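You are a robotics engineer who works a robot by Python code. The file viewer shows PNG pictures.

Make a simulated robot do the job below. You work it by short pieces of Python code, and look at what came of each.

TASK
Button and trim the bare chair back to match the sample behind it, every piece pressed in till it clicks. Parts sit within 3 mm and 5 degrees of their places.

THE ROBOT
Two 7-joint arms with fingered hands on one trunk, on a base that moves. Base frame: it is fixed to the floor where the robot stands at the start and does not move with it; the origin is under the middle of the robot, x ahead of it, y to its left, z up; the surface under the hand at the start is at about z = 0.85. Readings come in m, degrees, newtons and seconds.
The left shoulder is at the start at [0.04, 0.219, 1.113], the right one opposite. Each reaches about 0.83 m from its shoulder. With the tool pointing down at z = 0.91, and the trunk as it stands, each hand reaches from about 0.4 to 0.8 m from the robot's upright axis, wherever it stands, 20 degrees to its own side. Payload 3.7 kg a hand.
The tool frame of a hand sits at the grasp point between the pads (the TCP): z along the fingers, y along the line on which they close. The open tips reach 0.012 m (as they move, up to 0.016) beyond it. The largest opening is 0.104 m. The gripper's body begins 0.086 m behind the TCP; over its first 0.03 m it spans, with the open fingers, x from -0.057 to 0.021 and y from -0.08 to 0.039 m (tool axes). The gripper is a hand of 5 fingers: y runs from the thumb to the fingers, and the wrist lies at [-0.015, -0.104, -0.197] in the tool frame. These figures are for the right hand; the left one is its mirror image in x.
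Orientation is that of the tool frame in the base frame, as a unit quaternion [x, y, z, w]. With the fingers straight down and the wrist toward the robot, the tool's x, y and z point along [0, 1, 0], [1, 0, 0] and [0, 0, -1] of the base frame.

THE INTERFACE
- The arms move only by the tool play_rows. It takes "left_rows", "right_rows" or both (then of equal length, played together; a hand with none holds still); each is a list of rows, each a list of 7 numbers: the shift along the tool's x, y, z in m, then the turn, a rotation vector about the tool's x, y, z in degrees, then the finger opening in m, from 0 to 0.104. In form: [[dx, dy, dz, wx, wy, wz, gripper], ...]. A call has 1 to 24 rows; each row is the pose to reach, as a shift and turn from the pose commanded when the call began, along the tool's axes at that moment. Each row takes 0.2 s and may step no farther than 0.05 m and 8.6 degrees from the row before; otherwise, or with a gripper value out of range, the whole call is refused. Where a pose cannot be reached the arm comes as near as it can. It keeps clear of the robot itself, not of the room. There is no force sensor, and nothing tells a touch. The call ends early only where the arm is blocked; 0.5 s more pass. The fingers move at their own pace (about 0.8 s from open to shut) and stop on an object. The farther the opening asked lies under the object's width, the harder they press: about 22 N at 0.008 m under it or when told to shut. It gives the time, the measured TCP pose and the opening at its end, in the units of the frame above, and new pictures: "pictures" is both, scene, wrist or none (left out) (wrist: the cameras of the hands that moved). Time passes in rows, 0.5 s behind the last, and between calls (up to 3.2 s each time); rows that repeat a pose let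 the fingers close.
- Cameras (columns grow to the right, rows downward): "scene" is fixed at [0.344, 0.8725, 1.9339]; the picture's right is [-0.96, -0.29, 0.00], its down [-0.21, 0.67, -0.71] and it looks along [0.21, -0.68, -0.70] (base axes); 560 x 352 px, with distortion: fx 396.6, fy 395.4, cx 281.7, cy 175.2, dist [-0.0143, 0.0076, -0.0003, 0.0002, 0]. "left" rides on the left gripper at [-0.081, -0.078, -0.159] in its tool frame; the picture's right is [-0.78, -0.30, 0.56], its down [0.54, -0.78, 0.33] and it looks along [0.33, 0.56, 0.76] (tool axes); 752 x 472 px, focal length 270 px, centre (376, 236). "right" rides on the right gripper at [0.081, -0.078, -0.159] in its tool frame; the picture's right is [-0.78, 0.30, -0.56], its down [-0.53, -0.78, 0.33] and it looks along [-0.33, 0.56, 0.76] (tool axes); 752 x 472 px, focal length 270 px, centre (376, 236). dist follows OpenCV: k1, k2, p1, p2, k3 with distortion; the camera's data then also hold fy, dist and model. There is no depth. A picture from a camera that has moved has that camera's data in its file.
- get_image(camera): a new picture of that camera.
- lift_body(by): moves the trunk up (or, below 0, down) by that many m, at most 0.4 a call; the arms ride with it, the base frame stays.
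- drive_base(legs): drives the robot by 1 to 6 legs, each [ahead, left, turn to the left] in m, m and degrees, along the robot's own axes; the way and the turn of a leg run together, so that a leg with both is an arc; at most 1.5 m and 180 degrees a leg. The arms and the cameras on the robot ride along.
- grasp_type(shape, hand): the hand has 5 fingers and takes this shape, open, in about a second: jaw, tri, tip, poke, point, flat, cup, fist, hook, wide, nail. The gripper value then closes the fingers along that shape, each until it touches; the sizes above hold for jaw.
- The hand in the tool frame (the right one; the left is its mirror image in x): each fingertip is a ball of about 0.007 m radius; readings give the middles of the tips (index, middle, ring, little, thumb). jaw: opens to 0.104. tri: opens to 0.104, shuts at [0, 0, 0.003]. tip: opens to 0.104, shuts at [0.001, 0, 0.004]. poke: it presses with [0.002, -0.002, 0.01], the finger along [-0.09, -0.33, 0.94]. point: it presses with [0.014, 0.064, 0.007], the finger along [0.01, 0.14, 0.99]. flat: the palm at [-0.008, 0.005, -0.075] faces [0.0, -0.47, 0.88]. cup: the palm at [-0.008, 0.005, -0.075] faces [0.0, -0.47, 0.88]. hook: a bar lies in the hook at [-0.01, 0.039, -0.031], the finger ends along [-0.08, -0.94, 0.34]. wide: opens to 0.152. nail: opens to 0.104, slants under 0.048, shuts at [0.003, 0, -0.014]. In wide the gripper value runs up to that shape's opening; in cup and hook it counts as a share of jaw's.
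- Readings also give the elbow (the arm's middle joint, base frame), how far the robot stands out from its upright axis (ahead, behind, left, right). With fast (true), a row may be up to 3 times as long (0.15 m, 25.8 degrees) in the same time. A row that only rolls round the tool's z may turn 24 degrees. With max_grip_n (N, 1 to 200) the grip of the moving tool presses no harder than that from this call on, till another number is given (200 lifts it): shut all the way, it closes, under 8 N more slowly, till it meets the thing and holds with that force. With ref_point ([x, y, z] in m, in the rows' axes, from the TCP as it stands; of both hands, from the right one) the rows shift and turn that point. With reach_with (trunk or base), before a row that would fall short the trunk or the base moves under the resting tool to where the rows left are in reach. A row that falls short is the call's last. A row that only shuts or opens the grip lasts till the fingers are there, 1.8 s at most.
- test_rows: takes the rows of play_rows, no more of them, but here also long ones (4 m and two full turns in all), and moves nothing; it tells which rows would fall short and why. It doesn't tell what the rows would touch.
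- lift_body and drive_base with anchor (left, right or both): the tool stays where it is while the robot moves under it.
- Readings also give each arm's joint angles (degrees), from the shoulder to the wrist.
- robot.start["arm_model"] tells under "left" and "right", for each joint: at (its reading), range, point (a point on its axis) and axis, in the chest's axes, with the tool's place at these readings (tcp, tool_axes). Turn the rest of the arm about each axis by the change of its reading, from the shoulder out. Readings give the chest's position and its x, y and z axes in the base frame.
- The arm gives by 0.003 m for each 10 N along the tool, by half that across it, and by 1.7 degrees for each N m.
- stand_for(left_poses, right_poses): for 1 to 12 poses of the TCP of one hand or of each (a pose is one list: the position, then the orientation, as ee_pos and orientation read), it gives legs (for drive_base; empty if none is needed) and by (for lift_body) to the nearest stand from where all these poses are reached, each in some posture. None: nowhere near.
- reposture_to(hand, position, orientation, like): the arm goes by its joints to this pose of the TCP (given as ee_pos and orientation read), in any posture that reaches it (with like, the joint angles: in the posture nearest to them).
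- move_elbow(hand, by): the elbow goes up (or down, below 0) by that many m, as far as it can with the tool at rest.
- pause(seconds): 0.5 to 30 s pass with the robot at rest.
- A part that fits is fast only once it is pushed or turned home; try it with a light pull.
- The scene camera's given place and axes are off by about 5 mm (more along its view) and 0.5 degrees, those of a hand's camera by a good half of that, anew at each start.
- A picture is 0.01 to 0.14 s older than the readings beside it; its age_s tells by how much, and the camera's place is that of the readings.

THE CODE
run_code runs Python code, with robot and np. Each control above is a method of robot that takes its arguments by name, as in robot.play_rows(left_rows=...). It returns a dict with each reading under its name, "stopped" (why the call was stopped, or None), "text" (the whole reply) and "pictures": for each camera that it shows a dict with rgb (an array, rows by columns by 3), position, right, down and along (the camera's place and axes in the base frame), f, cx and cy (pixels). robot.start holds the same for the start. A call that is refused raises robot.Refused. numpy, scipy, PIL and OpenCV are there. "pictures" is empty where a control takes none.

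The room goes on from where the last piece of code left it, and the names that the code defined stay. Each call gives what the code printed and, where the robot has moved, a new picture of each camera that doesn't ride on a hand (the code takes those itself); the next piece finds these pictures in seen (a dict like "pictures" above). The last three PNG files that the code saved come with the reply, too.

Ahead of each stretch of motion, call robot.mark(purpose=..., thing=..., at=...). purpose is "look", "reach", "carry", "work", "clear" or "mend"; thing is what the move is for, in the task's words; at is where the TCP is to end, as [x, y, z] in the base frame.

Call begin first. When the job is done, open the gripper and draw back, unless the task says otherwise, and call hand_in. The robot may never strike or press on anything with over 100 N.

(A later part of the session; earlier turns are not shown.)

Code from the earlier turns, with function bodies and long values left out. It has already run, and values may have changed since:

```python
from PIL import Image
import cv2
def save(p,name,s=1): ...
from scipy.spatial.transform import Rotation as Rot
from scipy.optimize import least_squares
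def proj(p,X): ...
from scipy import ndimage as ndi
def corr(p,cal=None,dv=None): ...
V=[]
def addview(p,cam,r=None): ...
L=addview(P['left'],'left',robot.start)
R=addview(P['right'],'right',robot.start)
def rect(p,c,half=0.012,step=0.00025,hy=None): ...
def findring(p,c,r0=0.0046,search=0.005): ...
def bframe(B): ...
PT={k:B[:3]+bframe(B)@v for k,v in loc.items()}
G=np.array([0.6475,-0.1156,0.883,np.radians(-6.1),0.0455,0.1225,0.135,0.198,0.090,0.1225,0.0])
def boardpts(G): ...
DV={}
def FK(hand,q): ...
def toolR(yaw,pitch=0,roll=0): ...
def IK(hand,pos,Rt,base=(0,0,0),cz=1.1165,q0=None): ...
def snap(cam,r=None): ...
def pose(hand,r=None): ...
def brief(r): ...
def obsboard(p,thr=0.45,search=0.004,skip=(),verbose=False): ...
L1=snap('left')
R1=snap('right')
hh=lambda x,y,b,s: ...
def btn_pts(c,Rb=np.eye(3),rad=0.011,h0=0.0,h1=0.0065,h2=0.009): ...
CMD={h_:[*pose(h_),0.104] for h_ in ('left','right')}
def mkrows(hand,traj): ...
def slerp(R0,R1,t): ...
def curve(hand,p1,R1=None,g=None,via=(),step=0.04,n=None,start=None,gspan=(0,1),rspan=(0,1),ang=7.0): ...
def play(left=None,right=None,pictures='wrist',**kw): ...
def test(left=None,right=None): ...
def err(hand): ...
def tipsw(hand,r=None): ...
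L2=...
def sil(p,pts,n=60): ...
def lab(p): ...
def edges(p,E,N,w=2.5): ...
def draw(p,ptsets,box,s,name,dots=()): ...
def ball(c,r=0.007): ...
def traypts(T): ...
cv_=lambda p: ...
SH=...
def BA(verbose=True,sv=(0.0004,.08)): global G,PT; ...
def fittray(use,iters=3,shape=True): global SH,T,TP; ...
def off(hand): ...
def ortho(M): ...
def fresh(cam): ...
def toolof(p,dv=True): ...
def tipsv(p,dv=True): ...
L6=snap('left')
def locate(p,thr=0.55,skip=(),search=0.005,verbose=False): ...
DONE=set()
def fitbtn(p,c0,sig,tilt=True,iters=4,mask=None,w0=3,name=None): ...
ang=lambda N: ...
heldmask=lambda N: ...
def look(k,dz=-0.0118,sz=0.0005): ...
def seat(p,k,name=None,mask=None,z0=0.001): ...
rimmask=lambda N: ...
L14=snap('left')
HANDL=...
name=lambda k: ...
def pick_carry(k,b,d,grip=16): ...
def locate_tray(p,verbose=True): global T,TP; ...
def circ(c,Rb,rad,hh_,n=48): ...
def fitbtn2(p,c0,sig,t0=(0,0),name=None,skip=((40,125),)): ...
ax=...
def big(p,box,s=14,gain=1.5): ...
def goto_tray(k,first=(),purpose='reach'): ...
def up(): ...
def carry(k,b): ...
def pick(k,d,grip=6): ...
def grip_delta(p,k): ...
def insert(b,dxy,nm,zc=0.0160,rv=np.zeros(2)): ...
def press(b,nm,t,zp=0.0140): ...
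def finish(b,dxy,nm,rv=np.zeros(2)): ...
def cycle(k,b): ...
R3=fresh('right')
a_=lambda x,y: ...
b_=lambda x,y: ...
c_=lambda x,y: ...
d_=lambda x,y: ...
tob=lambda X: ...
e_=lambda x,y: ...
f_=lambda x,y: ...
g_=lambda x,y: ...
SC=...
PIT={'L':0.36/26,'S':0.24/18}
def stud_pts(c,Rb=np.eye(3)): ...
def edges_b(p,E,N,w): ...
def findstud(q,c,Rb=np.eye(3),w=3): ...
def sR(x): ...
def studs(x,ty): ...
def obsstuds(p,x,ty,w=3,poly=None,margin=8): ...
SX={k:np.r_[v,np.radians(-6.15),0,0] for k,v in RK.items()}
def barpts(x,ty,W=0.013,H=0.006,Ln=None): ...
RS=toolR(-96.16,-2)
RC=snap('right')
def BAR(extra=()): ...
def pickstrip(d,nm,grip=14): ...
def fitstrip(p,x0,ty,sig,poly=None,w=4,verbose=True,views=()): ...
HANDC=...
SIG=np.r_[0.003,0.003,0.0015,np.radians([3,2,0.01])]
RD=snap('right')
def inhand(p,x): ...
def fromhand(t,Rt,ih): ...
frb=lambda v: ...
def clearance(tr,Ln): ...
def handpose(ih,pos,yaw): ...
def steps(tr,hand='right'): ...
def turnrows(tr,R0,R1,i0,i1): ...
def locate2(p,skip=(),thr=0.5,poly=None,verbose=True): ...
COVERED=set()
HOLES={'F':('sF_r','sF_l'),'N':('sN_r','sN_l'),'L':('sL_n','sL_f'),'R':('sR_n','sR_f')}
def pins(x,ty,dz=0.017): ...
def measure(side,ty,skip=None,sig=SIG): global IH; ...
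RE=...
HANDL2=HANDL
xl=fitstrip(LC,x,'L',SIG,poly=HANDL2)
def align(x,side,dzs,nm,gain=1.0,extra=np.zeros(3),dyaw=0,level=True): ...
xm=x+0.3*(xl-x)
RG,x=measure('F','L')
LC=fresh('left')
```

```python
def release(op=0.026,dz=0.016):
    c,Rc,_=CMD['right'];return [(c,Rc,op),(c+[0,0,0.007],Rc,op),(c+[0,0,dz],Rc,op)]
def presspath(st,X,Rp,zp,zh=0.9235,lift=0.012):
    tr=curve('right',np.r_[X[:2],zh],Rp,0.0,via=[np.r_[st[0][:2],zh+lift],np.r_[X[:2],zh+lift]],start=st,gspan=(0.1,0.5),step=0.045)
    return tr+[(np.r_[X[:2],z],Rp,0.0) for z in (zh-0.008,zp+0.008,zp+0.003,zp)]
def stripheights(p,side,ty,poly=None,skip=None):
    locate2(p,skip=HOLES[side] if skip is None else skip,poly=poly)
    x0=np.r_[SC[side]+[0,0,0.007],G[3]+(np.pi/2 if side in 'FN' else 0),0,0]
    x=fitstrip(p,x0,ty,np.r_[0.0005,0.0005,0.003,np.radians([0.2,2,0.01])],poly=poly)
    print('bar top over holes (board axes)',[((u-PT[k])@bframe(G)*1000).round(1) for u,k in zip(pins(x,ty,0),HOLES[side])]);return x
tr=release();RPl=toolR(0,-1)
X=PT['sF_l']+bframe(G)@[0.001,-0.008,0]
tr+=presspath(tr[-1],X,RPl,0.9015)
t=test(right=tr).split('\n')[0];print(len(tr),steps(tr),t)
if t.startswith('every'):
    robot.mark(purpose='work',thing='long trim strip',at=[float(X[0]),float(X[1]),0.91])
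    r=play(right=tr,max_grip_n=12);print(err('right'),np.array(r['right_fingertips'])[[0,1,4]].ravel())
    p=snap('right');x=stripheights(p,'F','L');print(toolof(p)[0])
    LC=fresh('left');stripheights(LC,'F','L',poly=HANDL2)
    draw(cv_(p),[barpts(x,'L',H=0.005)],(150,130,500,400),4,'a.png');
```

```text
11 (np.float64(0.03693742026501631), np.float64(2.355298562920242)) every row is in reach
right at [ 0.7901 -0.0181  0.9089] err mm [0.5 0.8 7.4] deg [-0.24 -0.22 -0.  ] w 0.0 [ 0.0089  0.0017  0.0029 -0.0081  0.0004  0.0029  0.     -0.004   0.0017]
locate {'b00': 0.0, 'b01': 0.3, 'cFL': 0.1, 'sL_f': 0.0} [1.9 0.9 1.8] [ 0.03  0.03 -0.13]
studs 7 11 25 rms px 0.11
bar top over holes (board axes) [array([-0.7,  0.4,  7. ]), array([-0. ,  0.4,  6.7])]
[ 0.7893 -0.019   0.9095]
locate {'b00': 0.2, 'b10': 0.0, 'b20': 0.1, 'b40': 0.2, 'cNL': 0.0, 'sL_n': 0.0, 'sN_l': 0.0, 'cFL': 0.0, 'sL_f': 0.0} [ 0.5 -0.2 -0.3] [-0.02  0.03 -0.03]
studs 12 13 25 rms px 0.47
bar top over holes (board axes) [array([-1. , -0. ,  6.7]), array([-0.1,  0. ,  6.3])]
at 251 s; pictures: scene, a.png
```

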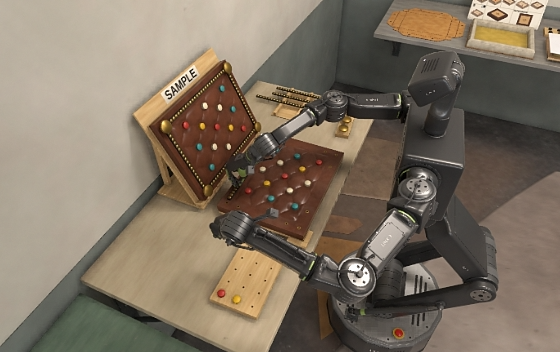

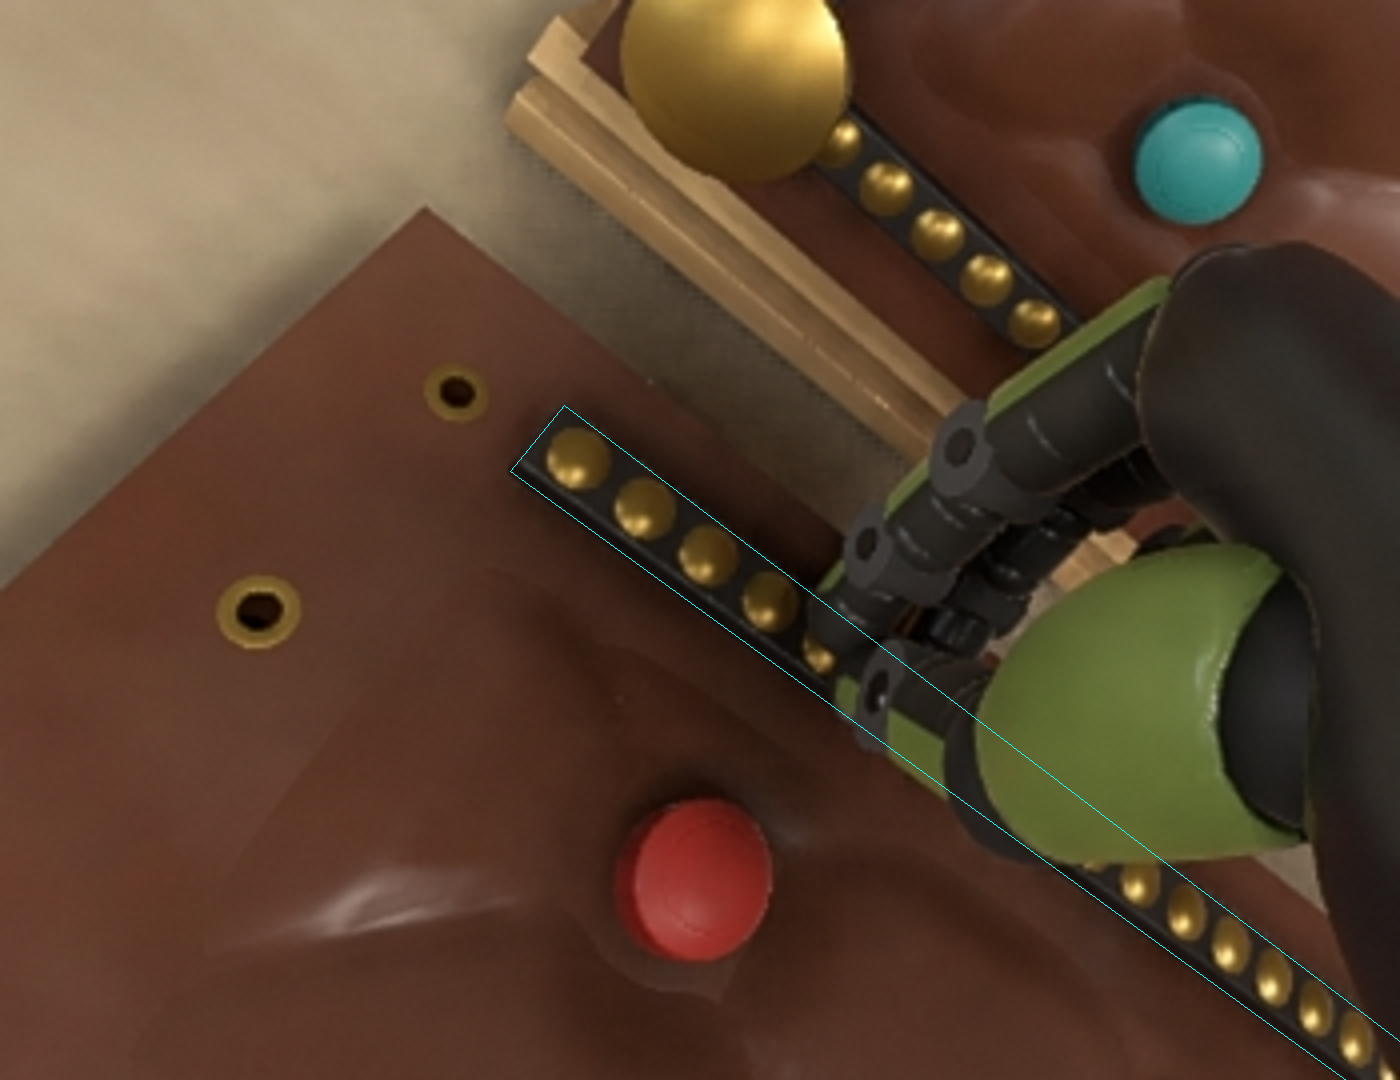

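```python
def lift(dz=0.0):
    c,Rc,g=CMD['right'];return [(np.r_[c[:2],0.9115+dz],Rc,g),(np.r_[c[:2],0.921+dz],Rc,g)]
tr=lift();X=PT['sF_r']+bframe(G)@[0.001,0.003,0]
tr+=presspath(tr[-1],X,toolR(-6.5,-1),0.9015)
print(len(tr),steps(tr))
robot.mark(purpose='work',thing='long trim strip',at=[float(X[0]),float(X[1]),0.91])
r=play(right=tr);print(err('right'),np.array(r['right_fingertips'])[[0,1,4]].ravel())
p=snap('right');x=stripheights(p,'F','L');print(toolof(p)[0])
LC=fresh('left');stripheights(LC,'F','L',poly=HANDL2)
draw(cv_(p),[barpts(x,'L',H=0.005)],(0,60,500,400),3,'a.png');
```

```text
13 (np.float64(0.04454133198314881), np.float64(1.2469387755102026))
right at [ 0.7646 -0.2461  0.9094] err mm [0.8 0.3 7.9] deg [-0.46 -0.6  -0.07] w 0.0 [ 0.0096 -0.0021  0.0027 -0.0092 -0.0016  0.0024 -0.0001 -0.0081  0.0022]
locate {'b01': 0.3, 'b02': 0.1, 'b11': 0.4, 'sR_f': 0.1} [ 0.8 -0.1  1.5] [-0.01  0.1  -0.01]
studs 14 5 18 rms px 0.1
bar top over holes (board axes) [array([-0.1,  0.1,  6.9]), array([0. , 0.1, 7. ])]
[ 0.765  -0.2473  0.9093]
locate {'b00': 0.2, 'b10': 0.0, 'b20': 0.0, 'b40': 0.2, 'cNL': 0.0, 'sL_n': 0.0, 'sN_l': 0.0, 'cFL': 0.2, 'sL_f': 0.1} [-0.7 -0.8  0. ] [ 0.02 -0.03 -0.04]
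studs 13 13 25 rms px 0.08
bar top over holes (board axes) [array([-0.5, -0.3,  6.8]), array([-0.5, -0.2,  6.6])]
at 254 s; pictures: scene, a.png
```

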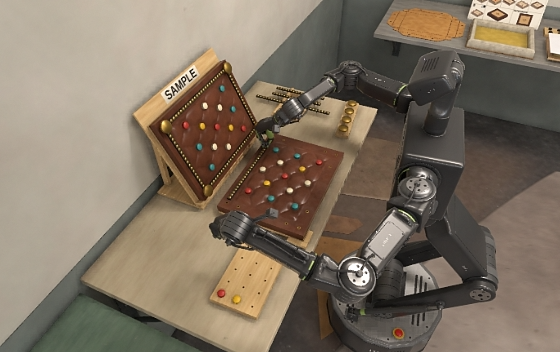

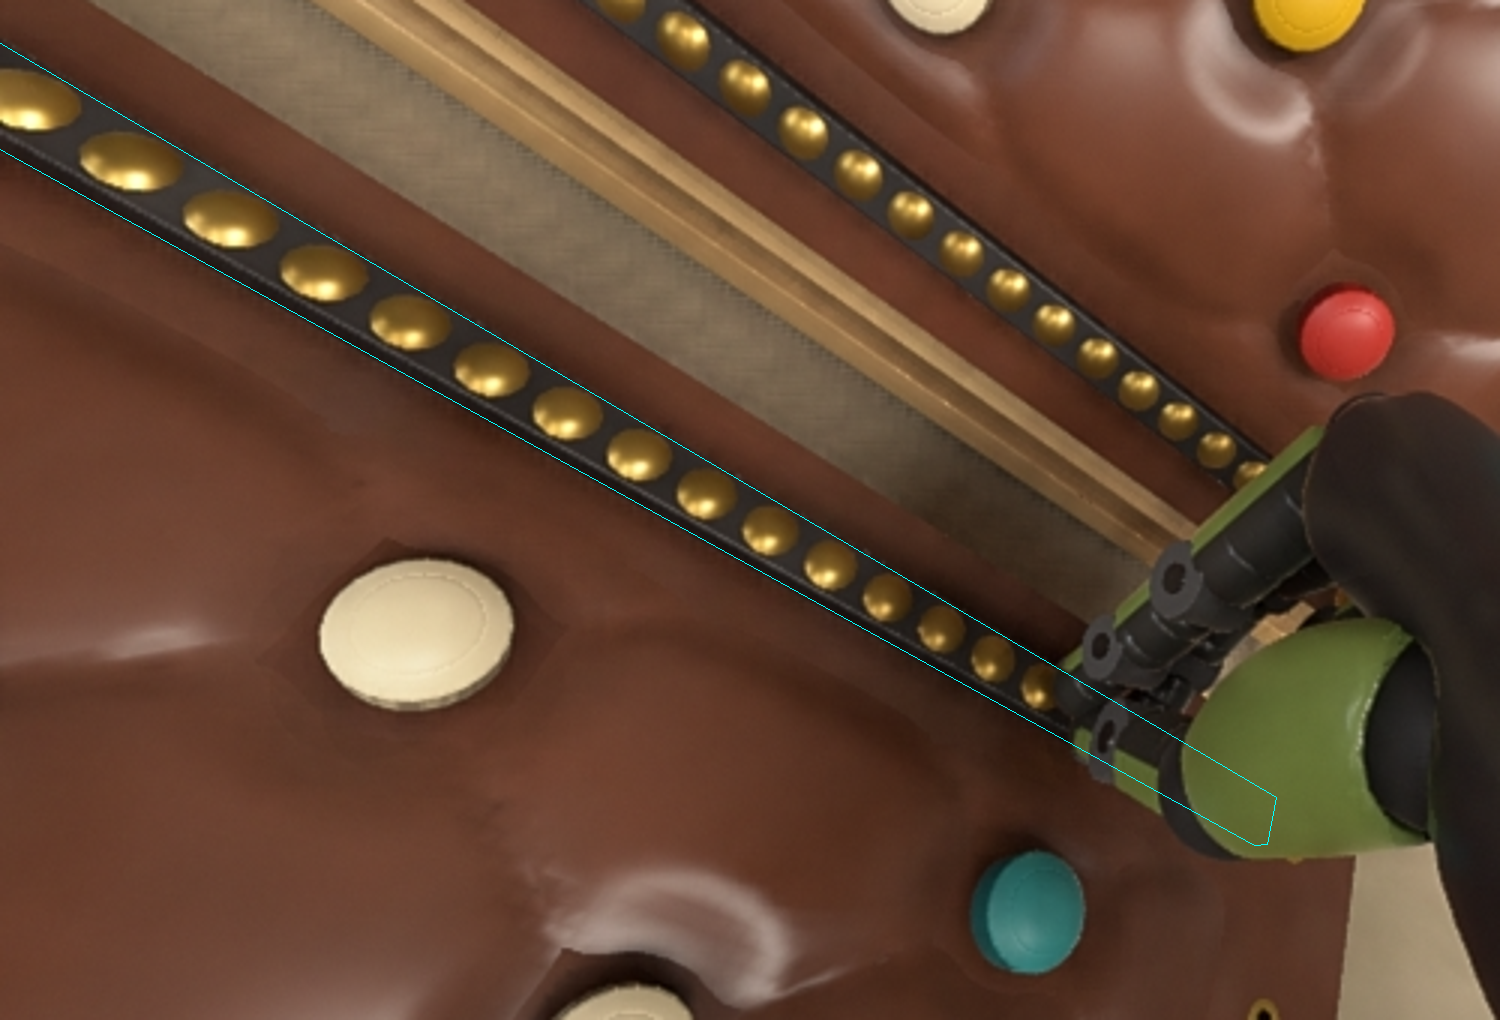

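```python
PF1=[v for v in V if v['cam']=='right'][-2];PF2=p
def spose(y): return Rot.from_euler('ZYX',y[3:6]).as_matrix()
ys=np.r_[0,0,0,G[3],-np.radians(64.5),0];ys[:3]=frb([0.2618,0,0.1545])-spose(ys)[:,2]*0.014
locb={k:tob(PT[k])*[1,1,0] for k in PT}
def sample_obs(p,ys,hs,w):
    q=cv_(p);Rs=spose(ys);ob=[];poly=HANDC if p['cam']=='right' else HANDL
    ok=lambda X,m:(X-q['position'])@q['along']>0.05 and (lambda uv:m<uv[0]<752-m and m<uv[1]<472-m and cv2.pointPolygonTest(poly,(float(uv[0]),float(uv[1])),True)<-m)(proj(q,X)[0])
    for k in DONE:
        X=ys[:3]+Rs@(locb[k]+[0,0,0.0013])
        if not ok(X,20): continue
        E,N=sil(q,btn_pts(X,Rs,SH[0],0,SH[1],SH[2]),32);d=np.zeros(2)
        for ww in (w,w*0.6,1.5):
            e,g=edges(q,E+d,N,ww);t=((e-E)*N).sum(1);wt=np.minimum(g/8,1)
            for i in range(4):
                d=np.linalg.lstsq(N*wt[:,None],t*wt,rcond=None)[0];r_=t-N@d;wt=np.minimum(g/8,1)/np.sqrt(1+(r_/0.4)**2)
        if np.median(np.abs(r_))<0.45: ob.append(('b',locb[k]+[0,0,0.0053],proj(q,X+Rs[:,2]*0.004)[0]+d))
    for i in range(2,24):
        lc=np.array([-0.135,(i-12.5)*PIT['L'],0]);X=ys[:3]+Rs@(lc+[0,0,hs])
        if ok(X,14):
            u,dr,e,g=findstud(q,X,Rs,w)
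            if e<0.3 and g>4: ob.append(('s',lc,u))
    return ob
hs=0.0068;views=[PF1,PF2,RE,L6,L1,R1,L14,LC]
for w in (6,3,2):
    ob=[(v,sample_obs(v,ys,hs,w)) for v in views]
    def f(z):
        Rs=spose(z);return np.concatenate([(proj(cv_(v),np.array([z[:3]+Rs@(lc+[0,0,z[6]*(t=='s')]) for t,lc,_ in o]))-[u for _,_,u in o]).ravel() for v,o in ob if o])
    s=least_squares(f,np.r_[ys,hs],x_scale=0.001,loss='soft_l1',f_scale=0.4);ys,hs=s.x[:6],s.x[6]
    print([(sum(t=='b' for t,_,_ in o),sum(t=='s' for t,_,_ in o)) for v,o in ob],np.degrees(ys[3:]),hs,np.median(np.abs(s.fun)))
```

```text
[(5, 1), (3, 13), (6, 10), (1, 18), (7, 22), (6, 22), (1, 17), (0, 10)] [ -6.4566 -64.1566   0.1149] 0.004369298313076045 0.1542113411501873
[(6, 1), (3, 13), (6, 10), (2, 18), (7, 22), (5, 22), (2, 17), (0, 10)] [ -6.4203 -64.404   -0.0033] 0.005258942568454869 0.17043759457725116
[(6, 1), (4, 13), (6, 10), (2, 18), (8, 22), (5, 22), (2, 17), (1, 10)] [ -6.4145 -64.4169  -0.0073] 0.005287390997565591 0.15263341241480077
at 254 s; pictures: none, as the robot has not moved
```

```python
def profile(p,x,s0,s1,step=0.0002):
    """mean picture across the strip, on the plane of its top"""
    q=cv_(p);ss=np.linspace(s0,s1,120);tt=np.arange(-0.016,0.016,step)
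    X=x[:3]+ss[:,None,None]*sR(x)[:,0]+tt[None,:,None]*sR(x)[:,1]
    uv=proj(q,X.reshape(-1,3));im=np.stack([ndi.map_coordinates(p['rgb'][...,c].astype(float),[uv[:,1],uv[:,0]],order=3) for c in range(3)],-1).reshape(120,-1,3)
    c=(q['position']-x[:3])@sR(x);return tt,np.percentile(im,15,axis=0),np.median(im,0),c[1]/c[2]
import matplotlib;matplotlib.use('Agg');import matplotlib.pyplot as plt
fig,ax=plt.subplots(3,2,figsize=(16,12));ax=ax.ravel()
xF=np.r_[SC['F']+[0,0,0.0068],G[3]+np.pi/2,0,0]
for a,(pp,x_,s0,s1,ti) in zip(ax,[(R3,SX['L1'],-0.17,-0.08,'L1 top view'),(RC,SX['L1'],0.08,0.17,'L1'),(RC,SX['L2'],0.075,0.17,'L2'),(RC,SX['S1'],0.07,0.115,'S1'),(RC,SX['S2'],0.07,0.115,'S2'),(PF2,xF,-0.08,0.02,'placed')]):
    tt,lo,md,tn=profile(pp,x_,s0,s1)
    for c,cc in enumerate('rgb'): a.plot(tt*1000,lo[:,c],cc)
    a.set_title(f'{ti} tan={tn:.3f}');a.set_xticks(range(-16,17,1));a.grid()
plt.tight_layout();plt.savefig('a.png',dpi=95)
```

```text
Traceback (most recent call last):
  File "code71", line 7, in <module>
    import matplotlib;matplotlib.use('Agg');import matplotlib.pyplot as plt
    ^^^^^^^^^^^^^^^^^
ModuleNotFoundError: No module named 'matplotlib'
at 254 s; pictures: none, as the robot has not moved
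```

```python
from PIL import ImageDraw
xF=np.r_[SC['F']+[0,0,0.0068],G[3]+np.pi/2,0,0]
im=Image.new('RGB',(1600,1050),'white');d=ImageDraw.Draw(im)
for n_,(pp,x_,s0,s1,ti) in enumerate([(R3,SX['L1'],-0.17,-0.08,'L1 top view'),(RC,SX['L1'],0.08,0.17,'L1'),(RC,SX['L2'],0.075,0.17,'L2'),(RC,SX['S1'],0.07,0.115,'S1'),(RC,SX['S2'],0.07,0.115,'S2'),(PF2,xF,-0.08,0.02,'placed')]):
    tt,lo,md,tn=profile(pp,x_,s0,s1);ox,oy=(n_%2)*800+400,(n_//2)*350+330
    for m in range(-16,17): d.line([(ox+m*24,oy),(ox+m*24,oy-300)],fill=(220,220,220));d.text((ox+m*24-5,oy+2),str(m),fill='black')
    for c,cc in enumerate(['red','green','blue']): d.line([(ox+t*24000,oy-v*1.7) for t,v in zip(tt,lo[:,c])],fill=cc)
    d.text((ox-100,oy-320),f'{ti} tan={tn:.3f}',fill='black')
im.save('a.png')
```

```text
at 254 s; pictures: a.png
```

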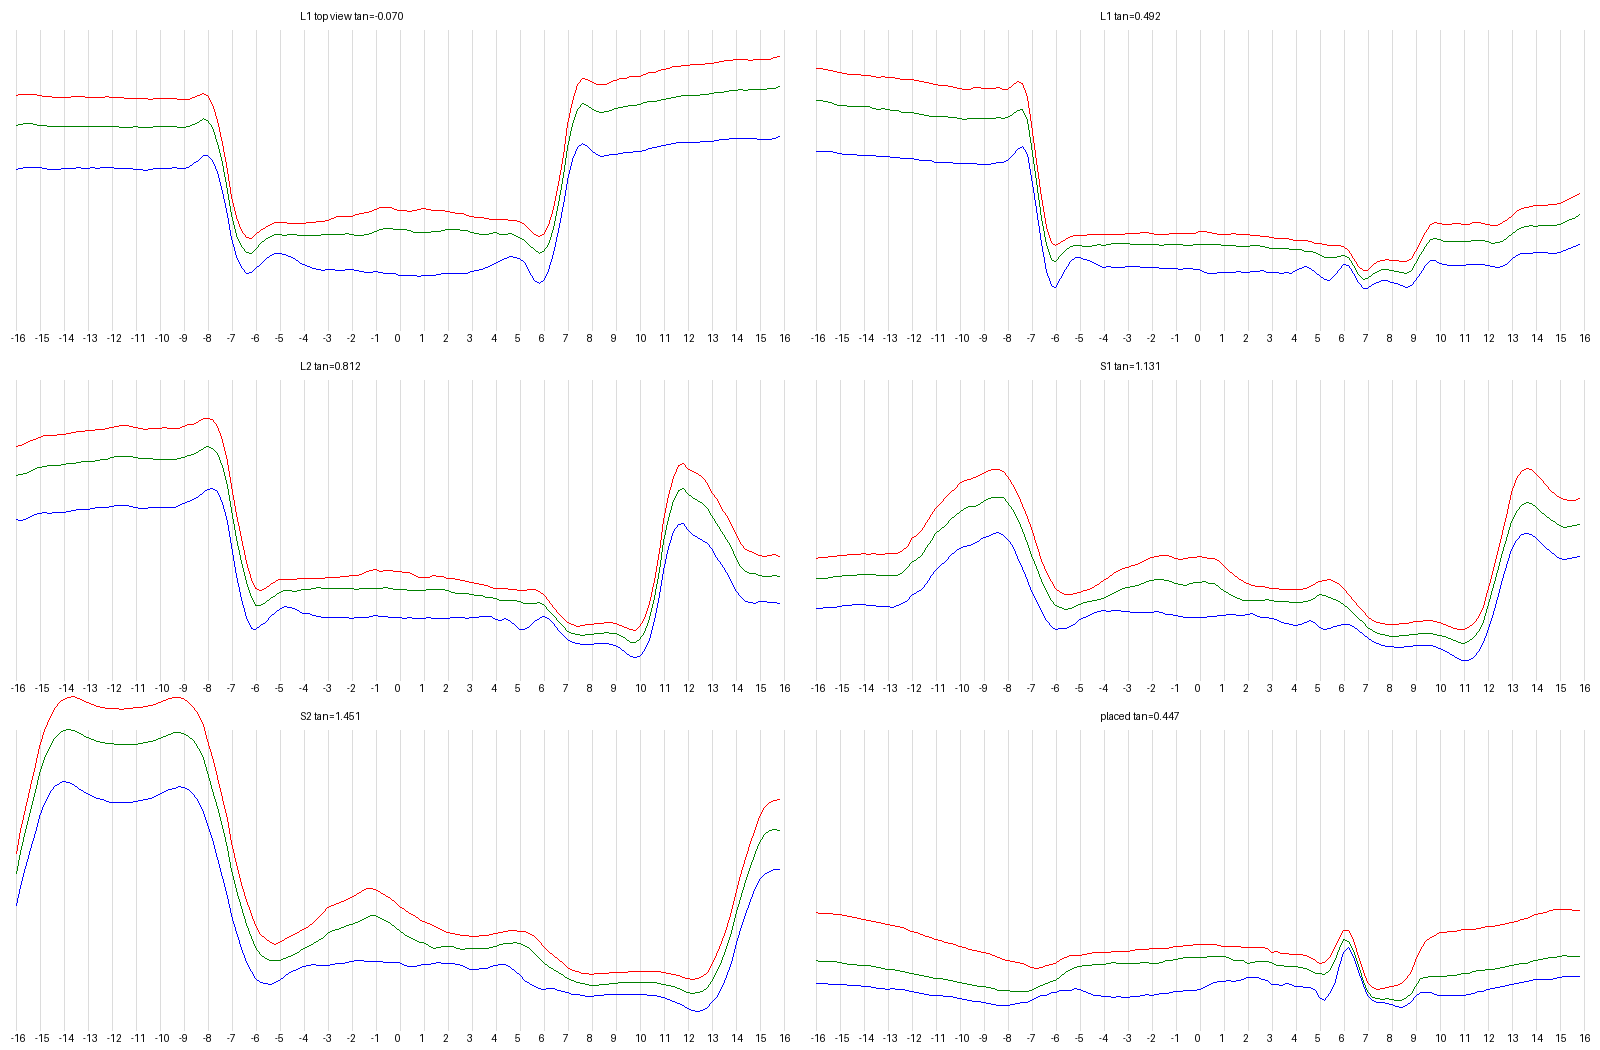

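```python
SST={'N':[np.array([-0.135,(i-12.5)*PIT['L'],0]) for i in range(2,24)],'F':[np.array([0.135,(i-12.5)*PIT['L'],0]) for i in range(2,24)],
'L':[np.array([(i-8.5)*PIT['S'],0.195,0]) for i in range(2,16)],'R':[np.array([(i-8.5)*PIT['S'],-0.195,0]) for i in range(2,16)]}
def sample_studs(p,ys,hs):
    q=cv_(p);Rs=spose(ys);ob=[];poly=HANDC if p['cam']=='right' else HANDL
    ok=lambda X,m:(X-q['position'])@q['along']>0.05 and (lambda uv:m<uv[0]<752-m and m<uv[1]<472-m and cv2.pointPolygonTest(poly,(float(uv[0]),float(uv[1])),True)<-m)(proj(q,X)[0])
    for sd,l in SST.items():
        for lc in l:
            X=ys[:3]+Rs@(lc+[0,0,hs])
            if ok(X,14):
                u,dr,e,g=findstud(q,X,Rs,2.5)
                if e<0.3 and g>4: ob.append((sd,lc,u))
    return ob
views=[PF1,PF2,RE,L6,L1,R1,R,L,L2,LC]+[v for v in V if v['cam']=='left' and v['id'] in DV and v['id']>20][::4]
ob=[(v,[o for o in sample_obs(v,ys,hs,2.5) if o[0]=='b']+sample_studs(v,ys,hs)) for v in views]
ob=[(v,o) for v,o in ob if len(o)>5]
def f(z):
    Rs=spose(z);H={'b':0,'N':z[6],'F':z[7],'L':z[8],'R':z[9]};r=[]
    for j,(v,o) in enumerate(ob):
        d=z[10+6*j:16+6*j];q=corr(v,dv=DV[v['id']]+d)
        r.append((proj(q,np.array([z[:3]+Rs@(lc+[0,0,H[t]]) for t,lc,_ in o]))-[u for _,_,u in o]).ravel()/0.25);r.append(d/np.r_[[0.0004]*3,[np.radians(.06)]*3])
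    return np.concatenate(r)
s=least_squares(f,np.r_[ys,[hs]*4,np.zeros(6*len(ob))],x_scale=0.001,loss='soft_l1',f_scale=2)
sd=np.sqrt(np.diag(np.linalg.pinv(s.jac.T@s.jac)))
print(len(ob),{t:sum(a==t for v,o in ob for a,_,_ in o) for t in 'bNFLR'},s.x[6:10]*1000,sd[6:10]*1000,np.median(np.abs(s.fun))*0.25);ys=s.x[:6]
```

```text
17 {'b': 78, 'N': 254, 'F': 11, 'L': 155, 'R': 51} [6.908  6.9004 6.9302 6.8213] [0.1285 0.2241 0.1117 0.1609] 0.08524083338664035
at 254 s; pictures: none, as the robot has not moved
```

```python
COVERED|={'sF_l','sF_r'};GONE={'L1'}
OFFR=np.array([0.0015,0.0,0.0010])
def goto_rack(k,first,nm):
    tg=SX[k][:3]+[0,0,0.0006];cmd=tg+OFFR
    robot.mark(purpose='reach',thing=nm,at=list(map(float,tg)))
    tr=list(first);st=tr[-1]
    a=np.degrees(Rot.from_matrix(st[1].T@RS).magnitude());dist=np.linalg.norm(st[0]-cmd)
    n=int(max(np.ceil(a/7.8)+3,np.ceil((dist+0.07)/0.034)))
    c_=curve('right',cmd+[0,0,0.022],RS,0.028,via=[np.r_[st[0][:2]+[-0.02,-0.02],0.985],np.r_[cmd[:2],0.985]],start=st,n=n,gspan=(0.2,0.6))
    tr+=turnrows(c_,st[1],RS,0,n-2)+[(cmd+[0,0,z],RS,0.028) for z in (0.009,0.0)]
    print(len(tr),steps(tr));t=test(right=tr[:24]).split('\n')[0]
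    if not t.startswith('every'): print(t);return None,None
    r=play(right=tr);p=snap('right')
    # view pose from the strips on the rack, then this strip's own place
    ks=[j for j in SX if j not in GONE];o={j:obsstuds(p,SX[j],j[0],4,HANDC) for j in ks}
    f=lambda d:np.r_[np.concatenate([((proj(corr(p,dv=d),studs(SX[j],j[0])[[i for i,_,_ in o[j]]])-[u for _,u,_ in o[j]])/0.3).ravel() for j in ks if o[j]]),d/np.r_[[0.001]*3,[np.radians(.1)]*3]]
    s=least_squares(f,np.zeros(6),x_scale=0.001,loss='soft_l1',f_scale=2);DV[p['id']]=s.x
    x=fitstrip(p,SX[k],k[0],np.r_[0.002,0.002,0.0003,np.radians([1,0.05,0.01])]);t,Rt=toolof(p)
    d=x[:3]+[0,-0.0008,0.0006]-t
    print({j:len(o[j]) for j in ks},'rms',np.sqrt((s.fun**2).mean()).round(2),'dv',(s.x[:3]*1000).round(1),'strip moved',((x-SX[k])[:3]*1000).round(1),np.degrees(x[3]).round(2),'cmd err',((t-CMD['right'][0])*1000).round(1),'shift',(d*1000).round(1))
    return p,d
p,d=goto_rack('L2',lift(),'long trim strip')
if p and np.abs(d).max()<0.004:
    r=pickstrip(d,'long trim strip');p=snap('right');x=fitstrip(p,SX['L2'],'L',SIG);IH=inhand(p,x);print(IH[0]*1000,np.degrees(x[3:]))
save(p,'r.png',2)
```

```text
19 (np.float64(0.03445488457579977), np.float64(7.472032431693914))
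studs 11 15 25 rms px 0.06
{'L2': 11, 'S1': 8, 'S2': 9} rms 0.33 dv [ 0.9  0.6 -0.2] strip moved [ 0.  -0.1 -0. ] -6.11 cmd err [-0.8  2.7 -1. ] shift [-0.7 -3.7 -0. ]
gripped 0.0187 [ 0.008   0.0149  0.0025 -0.0091  0.0135  0.0029  0.0015 -0.0095  0.0009]
studs 11 15 25 rms px 0.05
[0.0949 2.3089 0.4178] [-9.0077 -0.113  -0.    ]
at 260 s; pictures: scene, r.png
```

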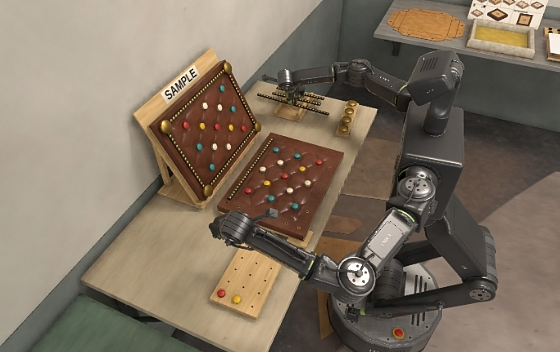

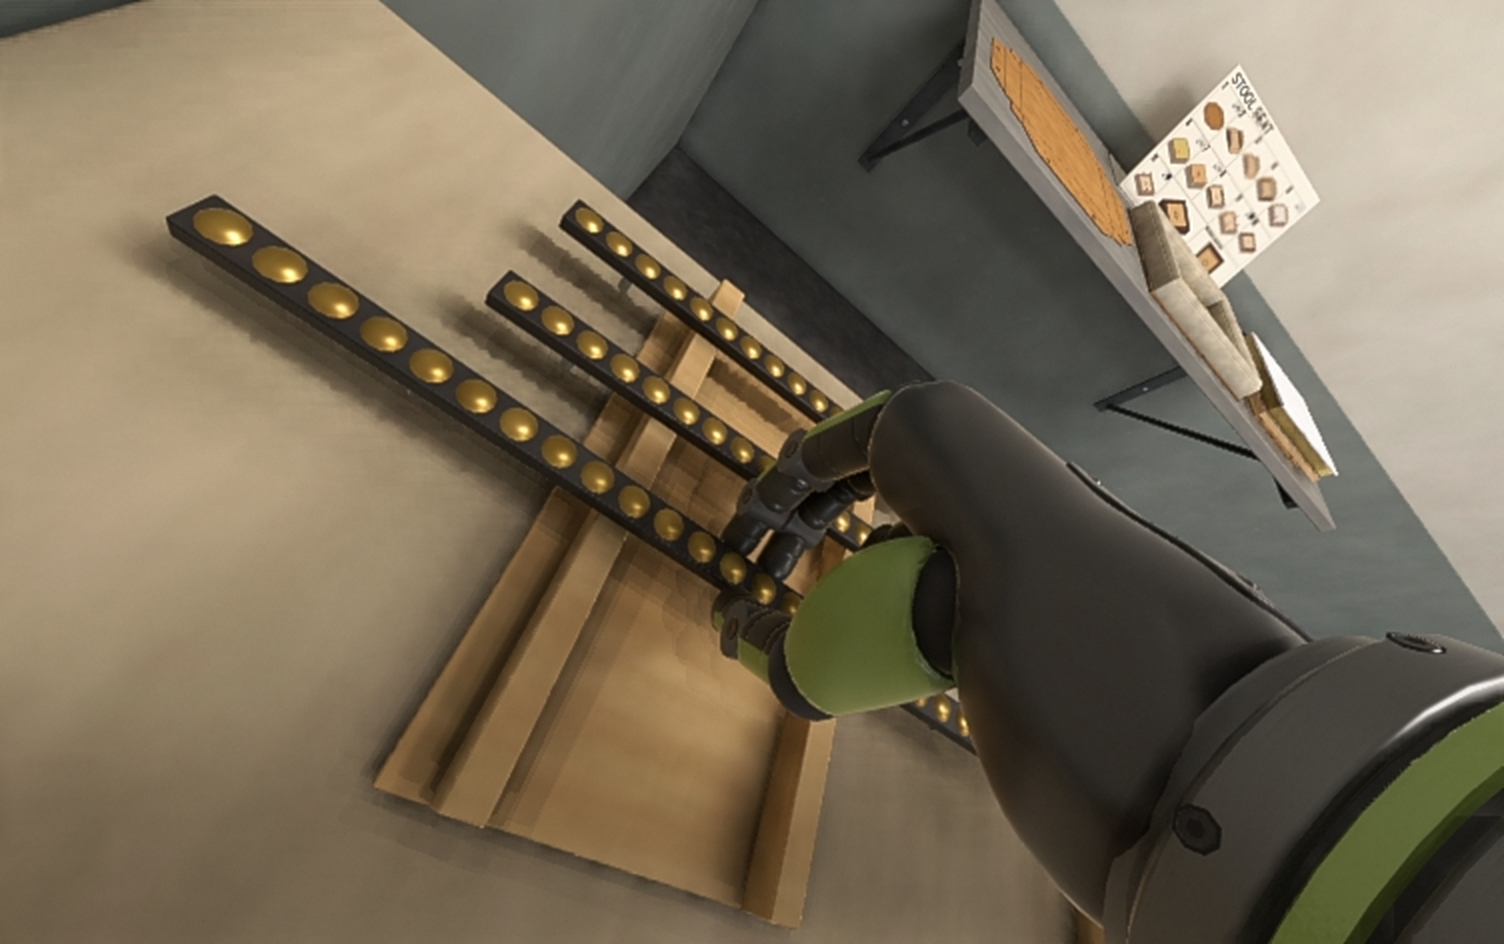

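```python
GONE.add('L2')
pg=CMD['right'][0]
tg,Rg=handpose(IH,SC['N']+[0,0,0.030],G[3]+np.pi/2);tg=tg+[0.001,0,0.002]
tr=[(pg+[0,0,z],RS,0.0) for z in (0.004,0.014,0.030)]
tr+=turnrows(curve('right',tg,Rg,via=[frb([0.08,-0.46,0.10]),frb([-0.08,-0.30,0.10]),frb([-0.135,-0.02,0.11])],start=tr[-1],n=21),RS,Rg,3,17)
t=test(right=tr).split('\n')[0];print(clearance(tr,0.36),steps(tr),t)
if t.startswith('every') and clearance(tr,0.36)>0.04:
    robot.mark(purpose='carry',thing='long trim strip',at=list(map(float,tg)))
    r=play(right=tr);print(err('right'),r['right_gripper_width'],np.array(r['right_fingertips'])[[0,1,4]].ravel())
    RE,x=measure('N','L')
    draw(cv_(RE),[barpts(x,'L',H=0.005)],(0,60,450,400),3,'a.png',dots=pins(x,'L')+[PT[k] for k in PT if k not in DONE])
    LC=fresh('left');locate2(LC,poly=HANDL2,skip=['sN_l'])
    draw(cv_(LC),[barpts(x,'L',H=0.005)],(620,0,752,110),9,'b.png',dots=pins(x,'L')+[PT[k] for k in PT if k not in DONE])
```

```text
0.04284390033015322 (np.float64(0.039281571077265064), np.float64(7.11049447120467)) every row is in reach
right at [ 0.5075 -0.0979  0.9172] err mm [ 1.2  1.7 -5.1] deg [-0.23  0.17 -0.26] w 0.0124 0.0124 [ 0.0097  0.0129  0.0036 -0.0089  0.0126  0.0037 -0.0002 -0.0111  0.0022]
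locate {'b00': 0.0, 'b01': 0.0, 'b10': 0.1, 'b20': 0.1, 'b21': 0.2, 'b30': 0.1, 'b40': 0.1, 'sL_n': 0.0, 'sL_f': 0.0} [ 1.1 -0.   0.9] [-0.01  0.05  0.  ]
studs 11 15 25 rms px 0.08
cmd err [ 0.4  0.9 -4.1] in hand [0.7 1.3 1.1] ypr [85.34 -0.14  0.16]
pin tips to holes (board axes) [array([4. , 1.7, 9.8]), array([-3.6,  1.7, 10.4])]
locate {'b00': 0.1, 'b10': 0.0, 'b20': 0.1, 'b40': 0.0, 'cNL': 0.0, 'sL_n': 0.0, 'cFL': 0.0, 'sL_f': 0.0} [-0.5 -0.2  0.3] [ 0.04 -0.04 -0.  ]
at 265 s; pictures: scene, a.png, b.png
```

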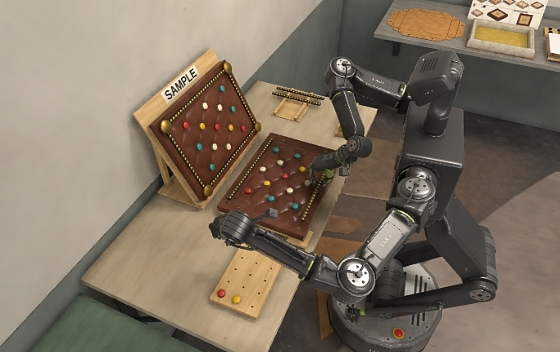

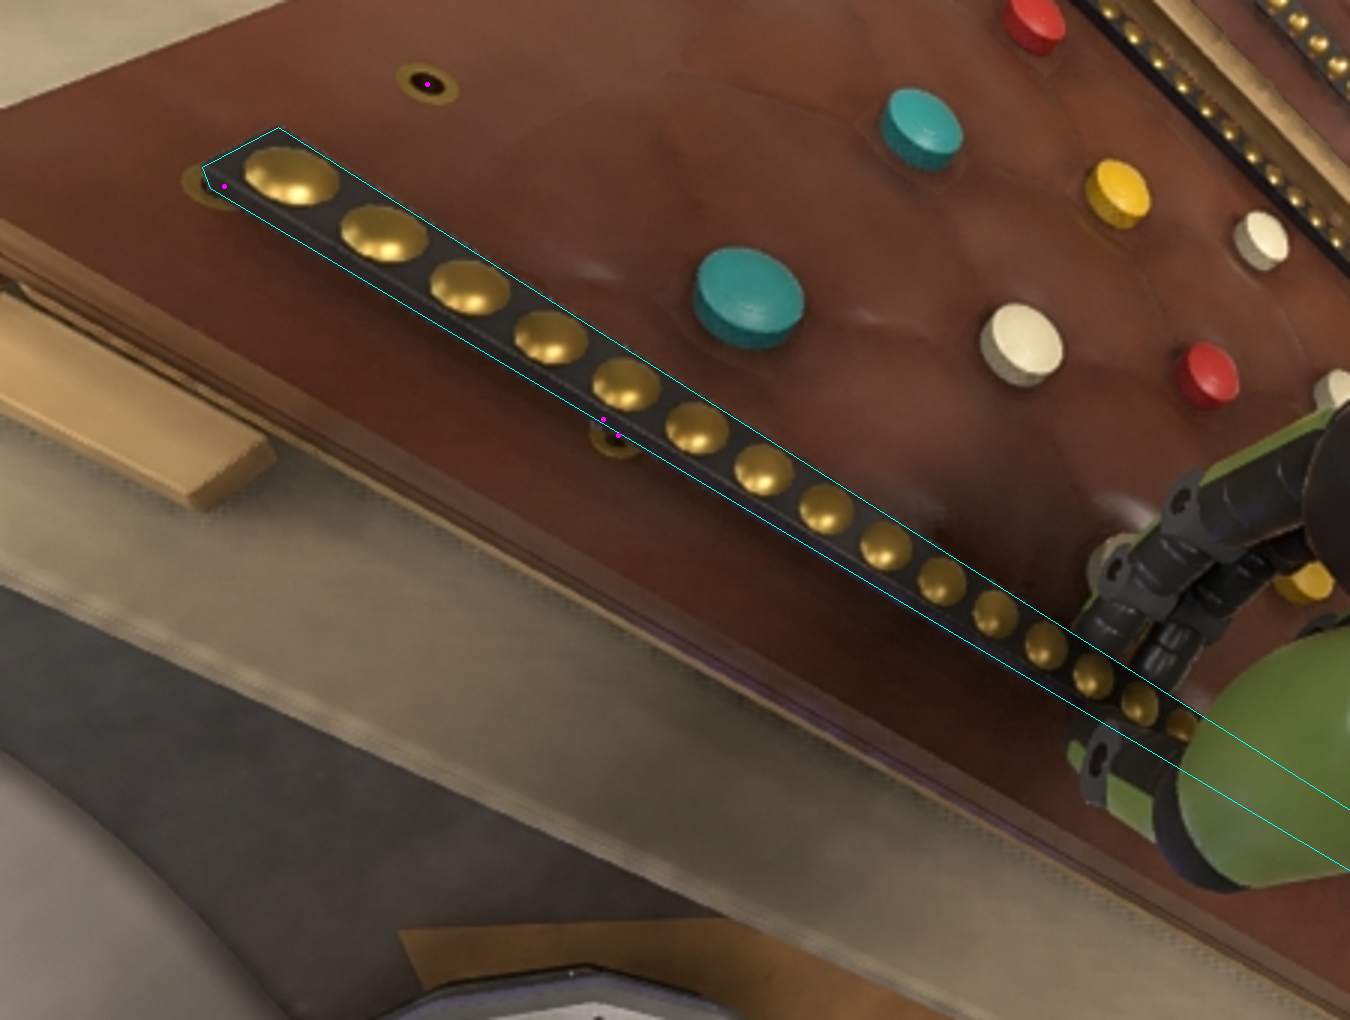

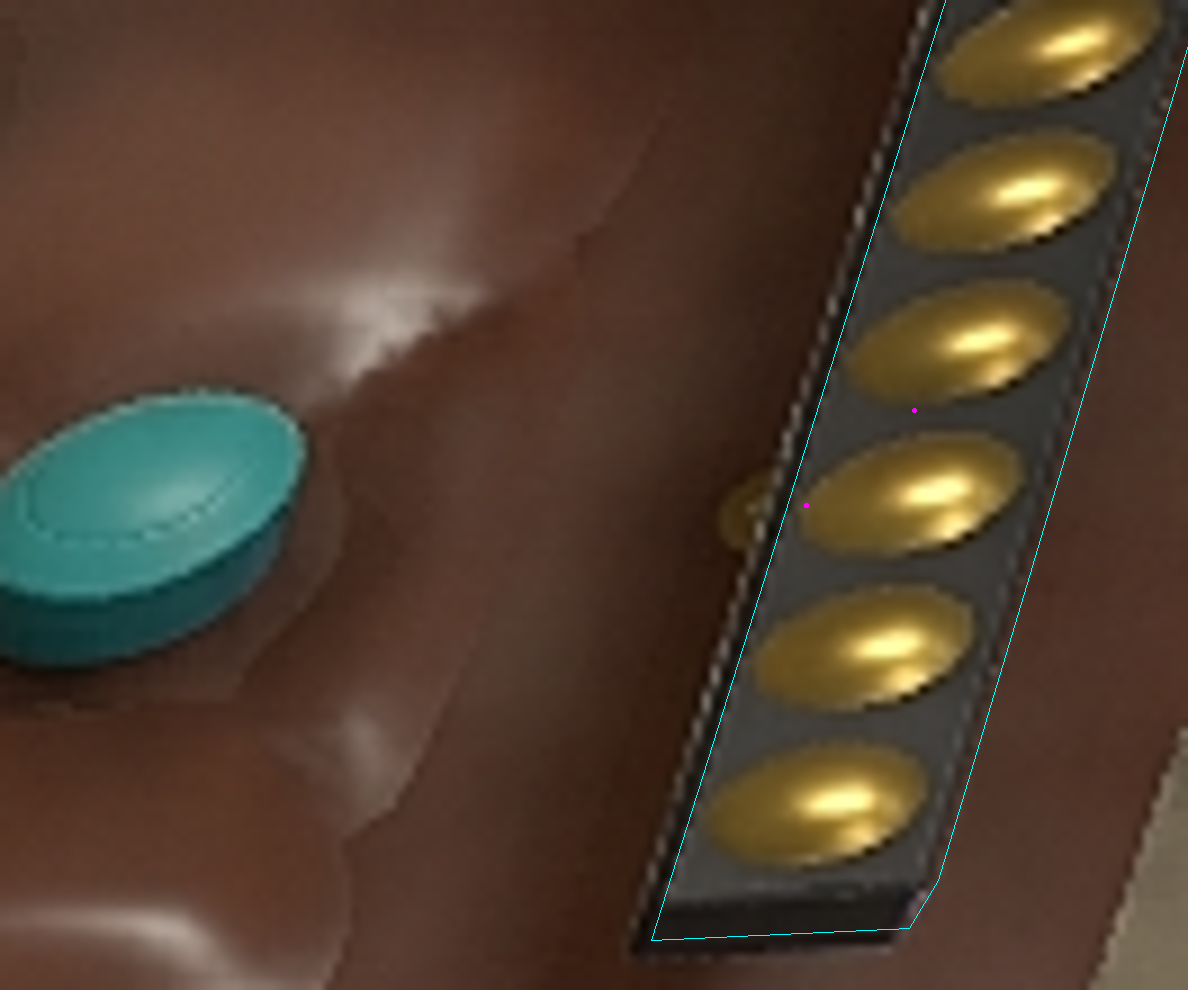

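```python
def fitstrip2(ps,x0,ty,sig=SIG):
    x=np.array(x0,float)
    for it in range(2):
        ob=[(p,obsstuds(p,x,ty,3.5 if it==0 else 2.5,HANDC if p['cam']=='right' else HANDL2)) for p in ps];ob=[(p,o) for p,o in ob if o]
        def f(z):
            r=[(z[:6]-x0)/sig]
            for j,(p,o) in enumerate(ob):
                d=z[6+6*j:12+6*j];r+=[((proj(corr(p,dv=DV[p['id']]+d),studs(z,ty)[[i for i,_,_ in o]])-[u for _,u,_ in o])/0.25).ravel(),d/np.r_[[0.0003]*3,[np.radians(.04)]*3]]
            return np.concatenate(r)
        s=least_squares(f,np.r_[x,np.zeros(6*len(ob))],x_scale=0.001,loss='soft_l1',f_scale=2);x=s.x[:6]
    print('joint',[len(o) for _,o in ob],np.degrees(x[3:]).round(2));return x
def report(x,side,ty): print('pin tips to holes (board axes)',[((u-PT[k])@bframe(G)*1000).round(1) for u,k in zip(pins(x,ty),HOLES[side])])
xj=fitstrip2([RE,LC],x,'L');report(xj,'N','L')
r=align(xj,'N',(-0.002,-0.005,-0.0065),'long trim strip')
RF,x=measure('N','L');LC=fresh('left');locate2(LC,poly=HANDL2,skip=['sN_l'],verbose=False)
xj=fitstrip2([RF,LC],x,'L');report(xj,'N','L')
draw(cv_(RF),[barpts(x,'L',H=0.005)],(40,80,290,260),5,'a.png',dots=pins(x,'L')+[PT[k] for k in PT if k not in DONE]);
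```

```text
joint [11, 5] [85.31 -0.11  0.16]
pin tips to holes (board axes) [array([4.2, 1.8, 9.9]), array([-3.3,  1.7, 10.4])]
locate {'b00': 0.1, 'b01': 0.2, 'b10': 0.1, 'b20': 0.1, 'b21': 0.1, 'b30': 0.1, 'b40': 0.1, 'cNL': 0.2, 'sL_n': 0.5} [1.3 1.2 0.6] [-0.02  0.09  0.  ]
studs 11 15 25 rms px 0.06
cmd err [ 0.7  0.4 -3.6] in hand [0.8 1.4 1.3] ypr [83.69 -0.08  0.12]
pin tips to holes (board axes) [array([ 0.5, -0.5,  3.8]), array([-0.2, -0.4,  4.1])]
joint [11, 5] [83.64  0.    0.12]
pin tips to holes (board axes) [array([ 0.4, -0.6,  4.2]), array([-0.1, -0.5,  4.2])]
at 266 s; pictures: scene, a.png
```

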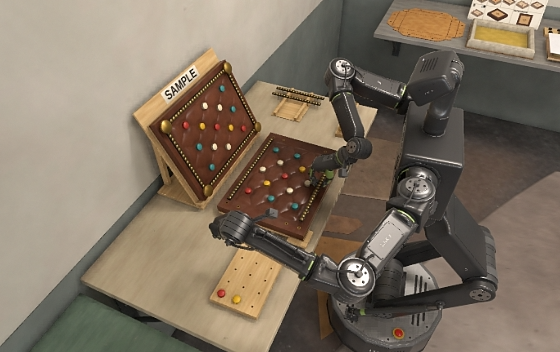

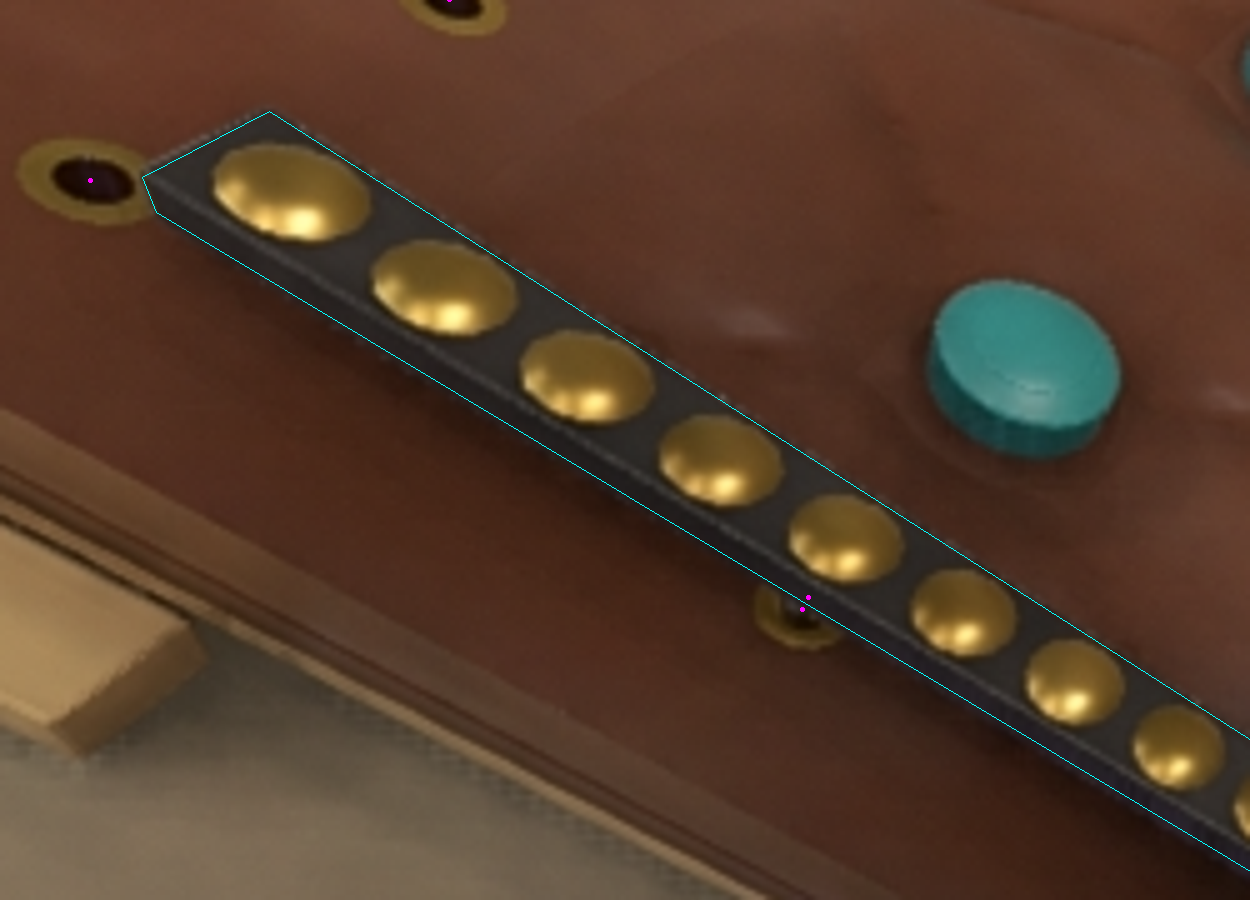

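```python
def pinview(p,x,ty,name):
    c=pins(x,ty)[1];uv=proj(cv_(p),c)[0].astype(int)
    tipc=circ(c,sR(x),0.0022,0)
    im=draw(cv_(p),[tipc],(uv[0]-25,uv[1]-25,uv[0]+25,uv[1]+25),14,None,dots=[c])
    a=np.array(im).astype(float);return np.clip((a/255)**0.7*255*1.2,0,255).astype(np.uint8)
pf=[v for v in V if v['cam']=='right' and v['id']>RD['id']][0]
xf=fitstrip(pf,np.r_[SC['F']+[-0.0014,0.0007,0.032],np.radians(83.75),0,0],'L',SIG)
Image.fromarray(np.hstack([pinview(pf,xf,'L',None),pinview(RF,x,'L',None)])).save('a.png')
for pp,xx in ((pf,xf),(RF,x)):
    tt,lo,md,tn=profile(pp,xx,0.13,0.175,0.0001);m=(tt>0.004)&(tt<0.012);print(round(tn,3),'ridge',tt[m][lo[m,2].argmax()]*1000,'edge',tt[m][np.gradient(lo[m,0]-lo[m,2]).argmax()]*1000)
```

```text
studs 14 12 25 rms px 0.09
0.497 ridge 6.0999999999998655 edge 4.699999999999874
0.528 ridge 6.0999999999998655 edge 4.599999999999875
at 266 s; pictures: a.png
```

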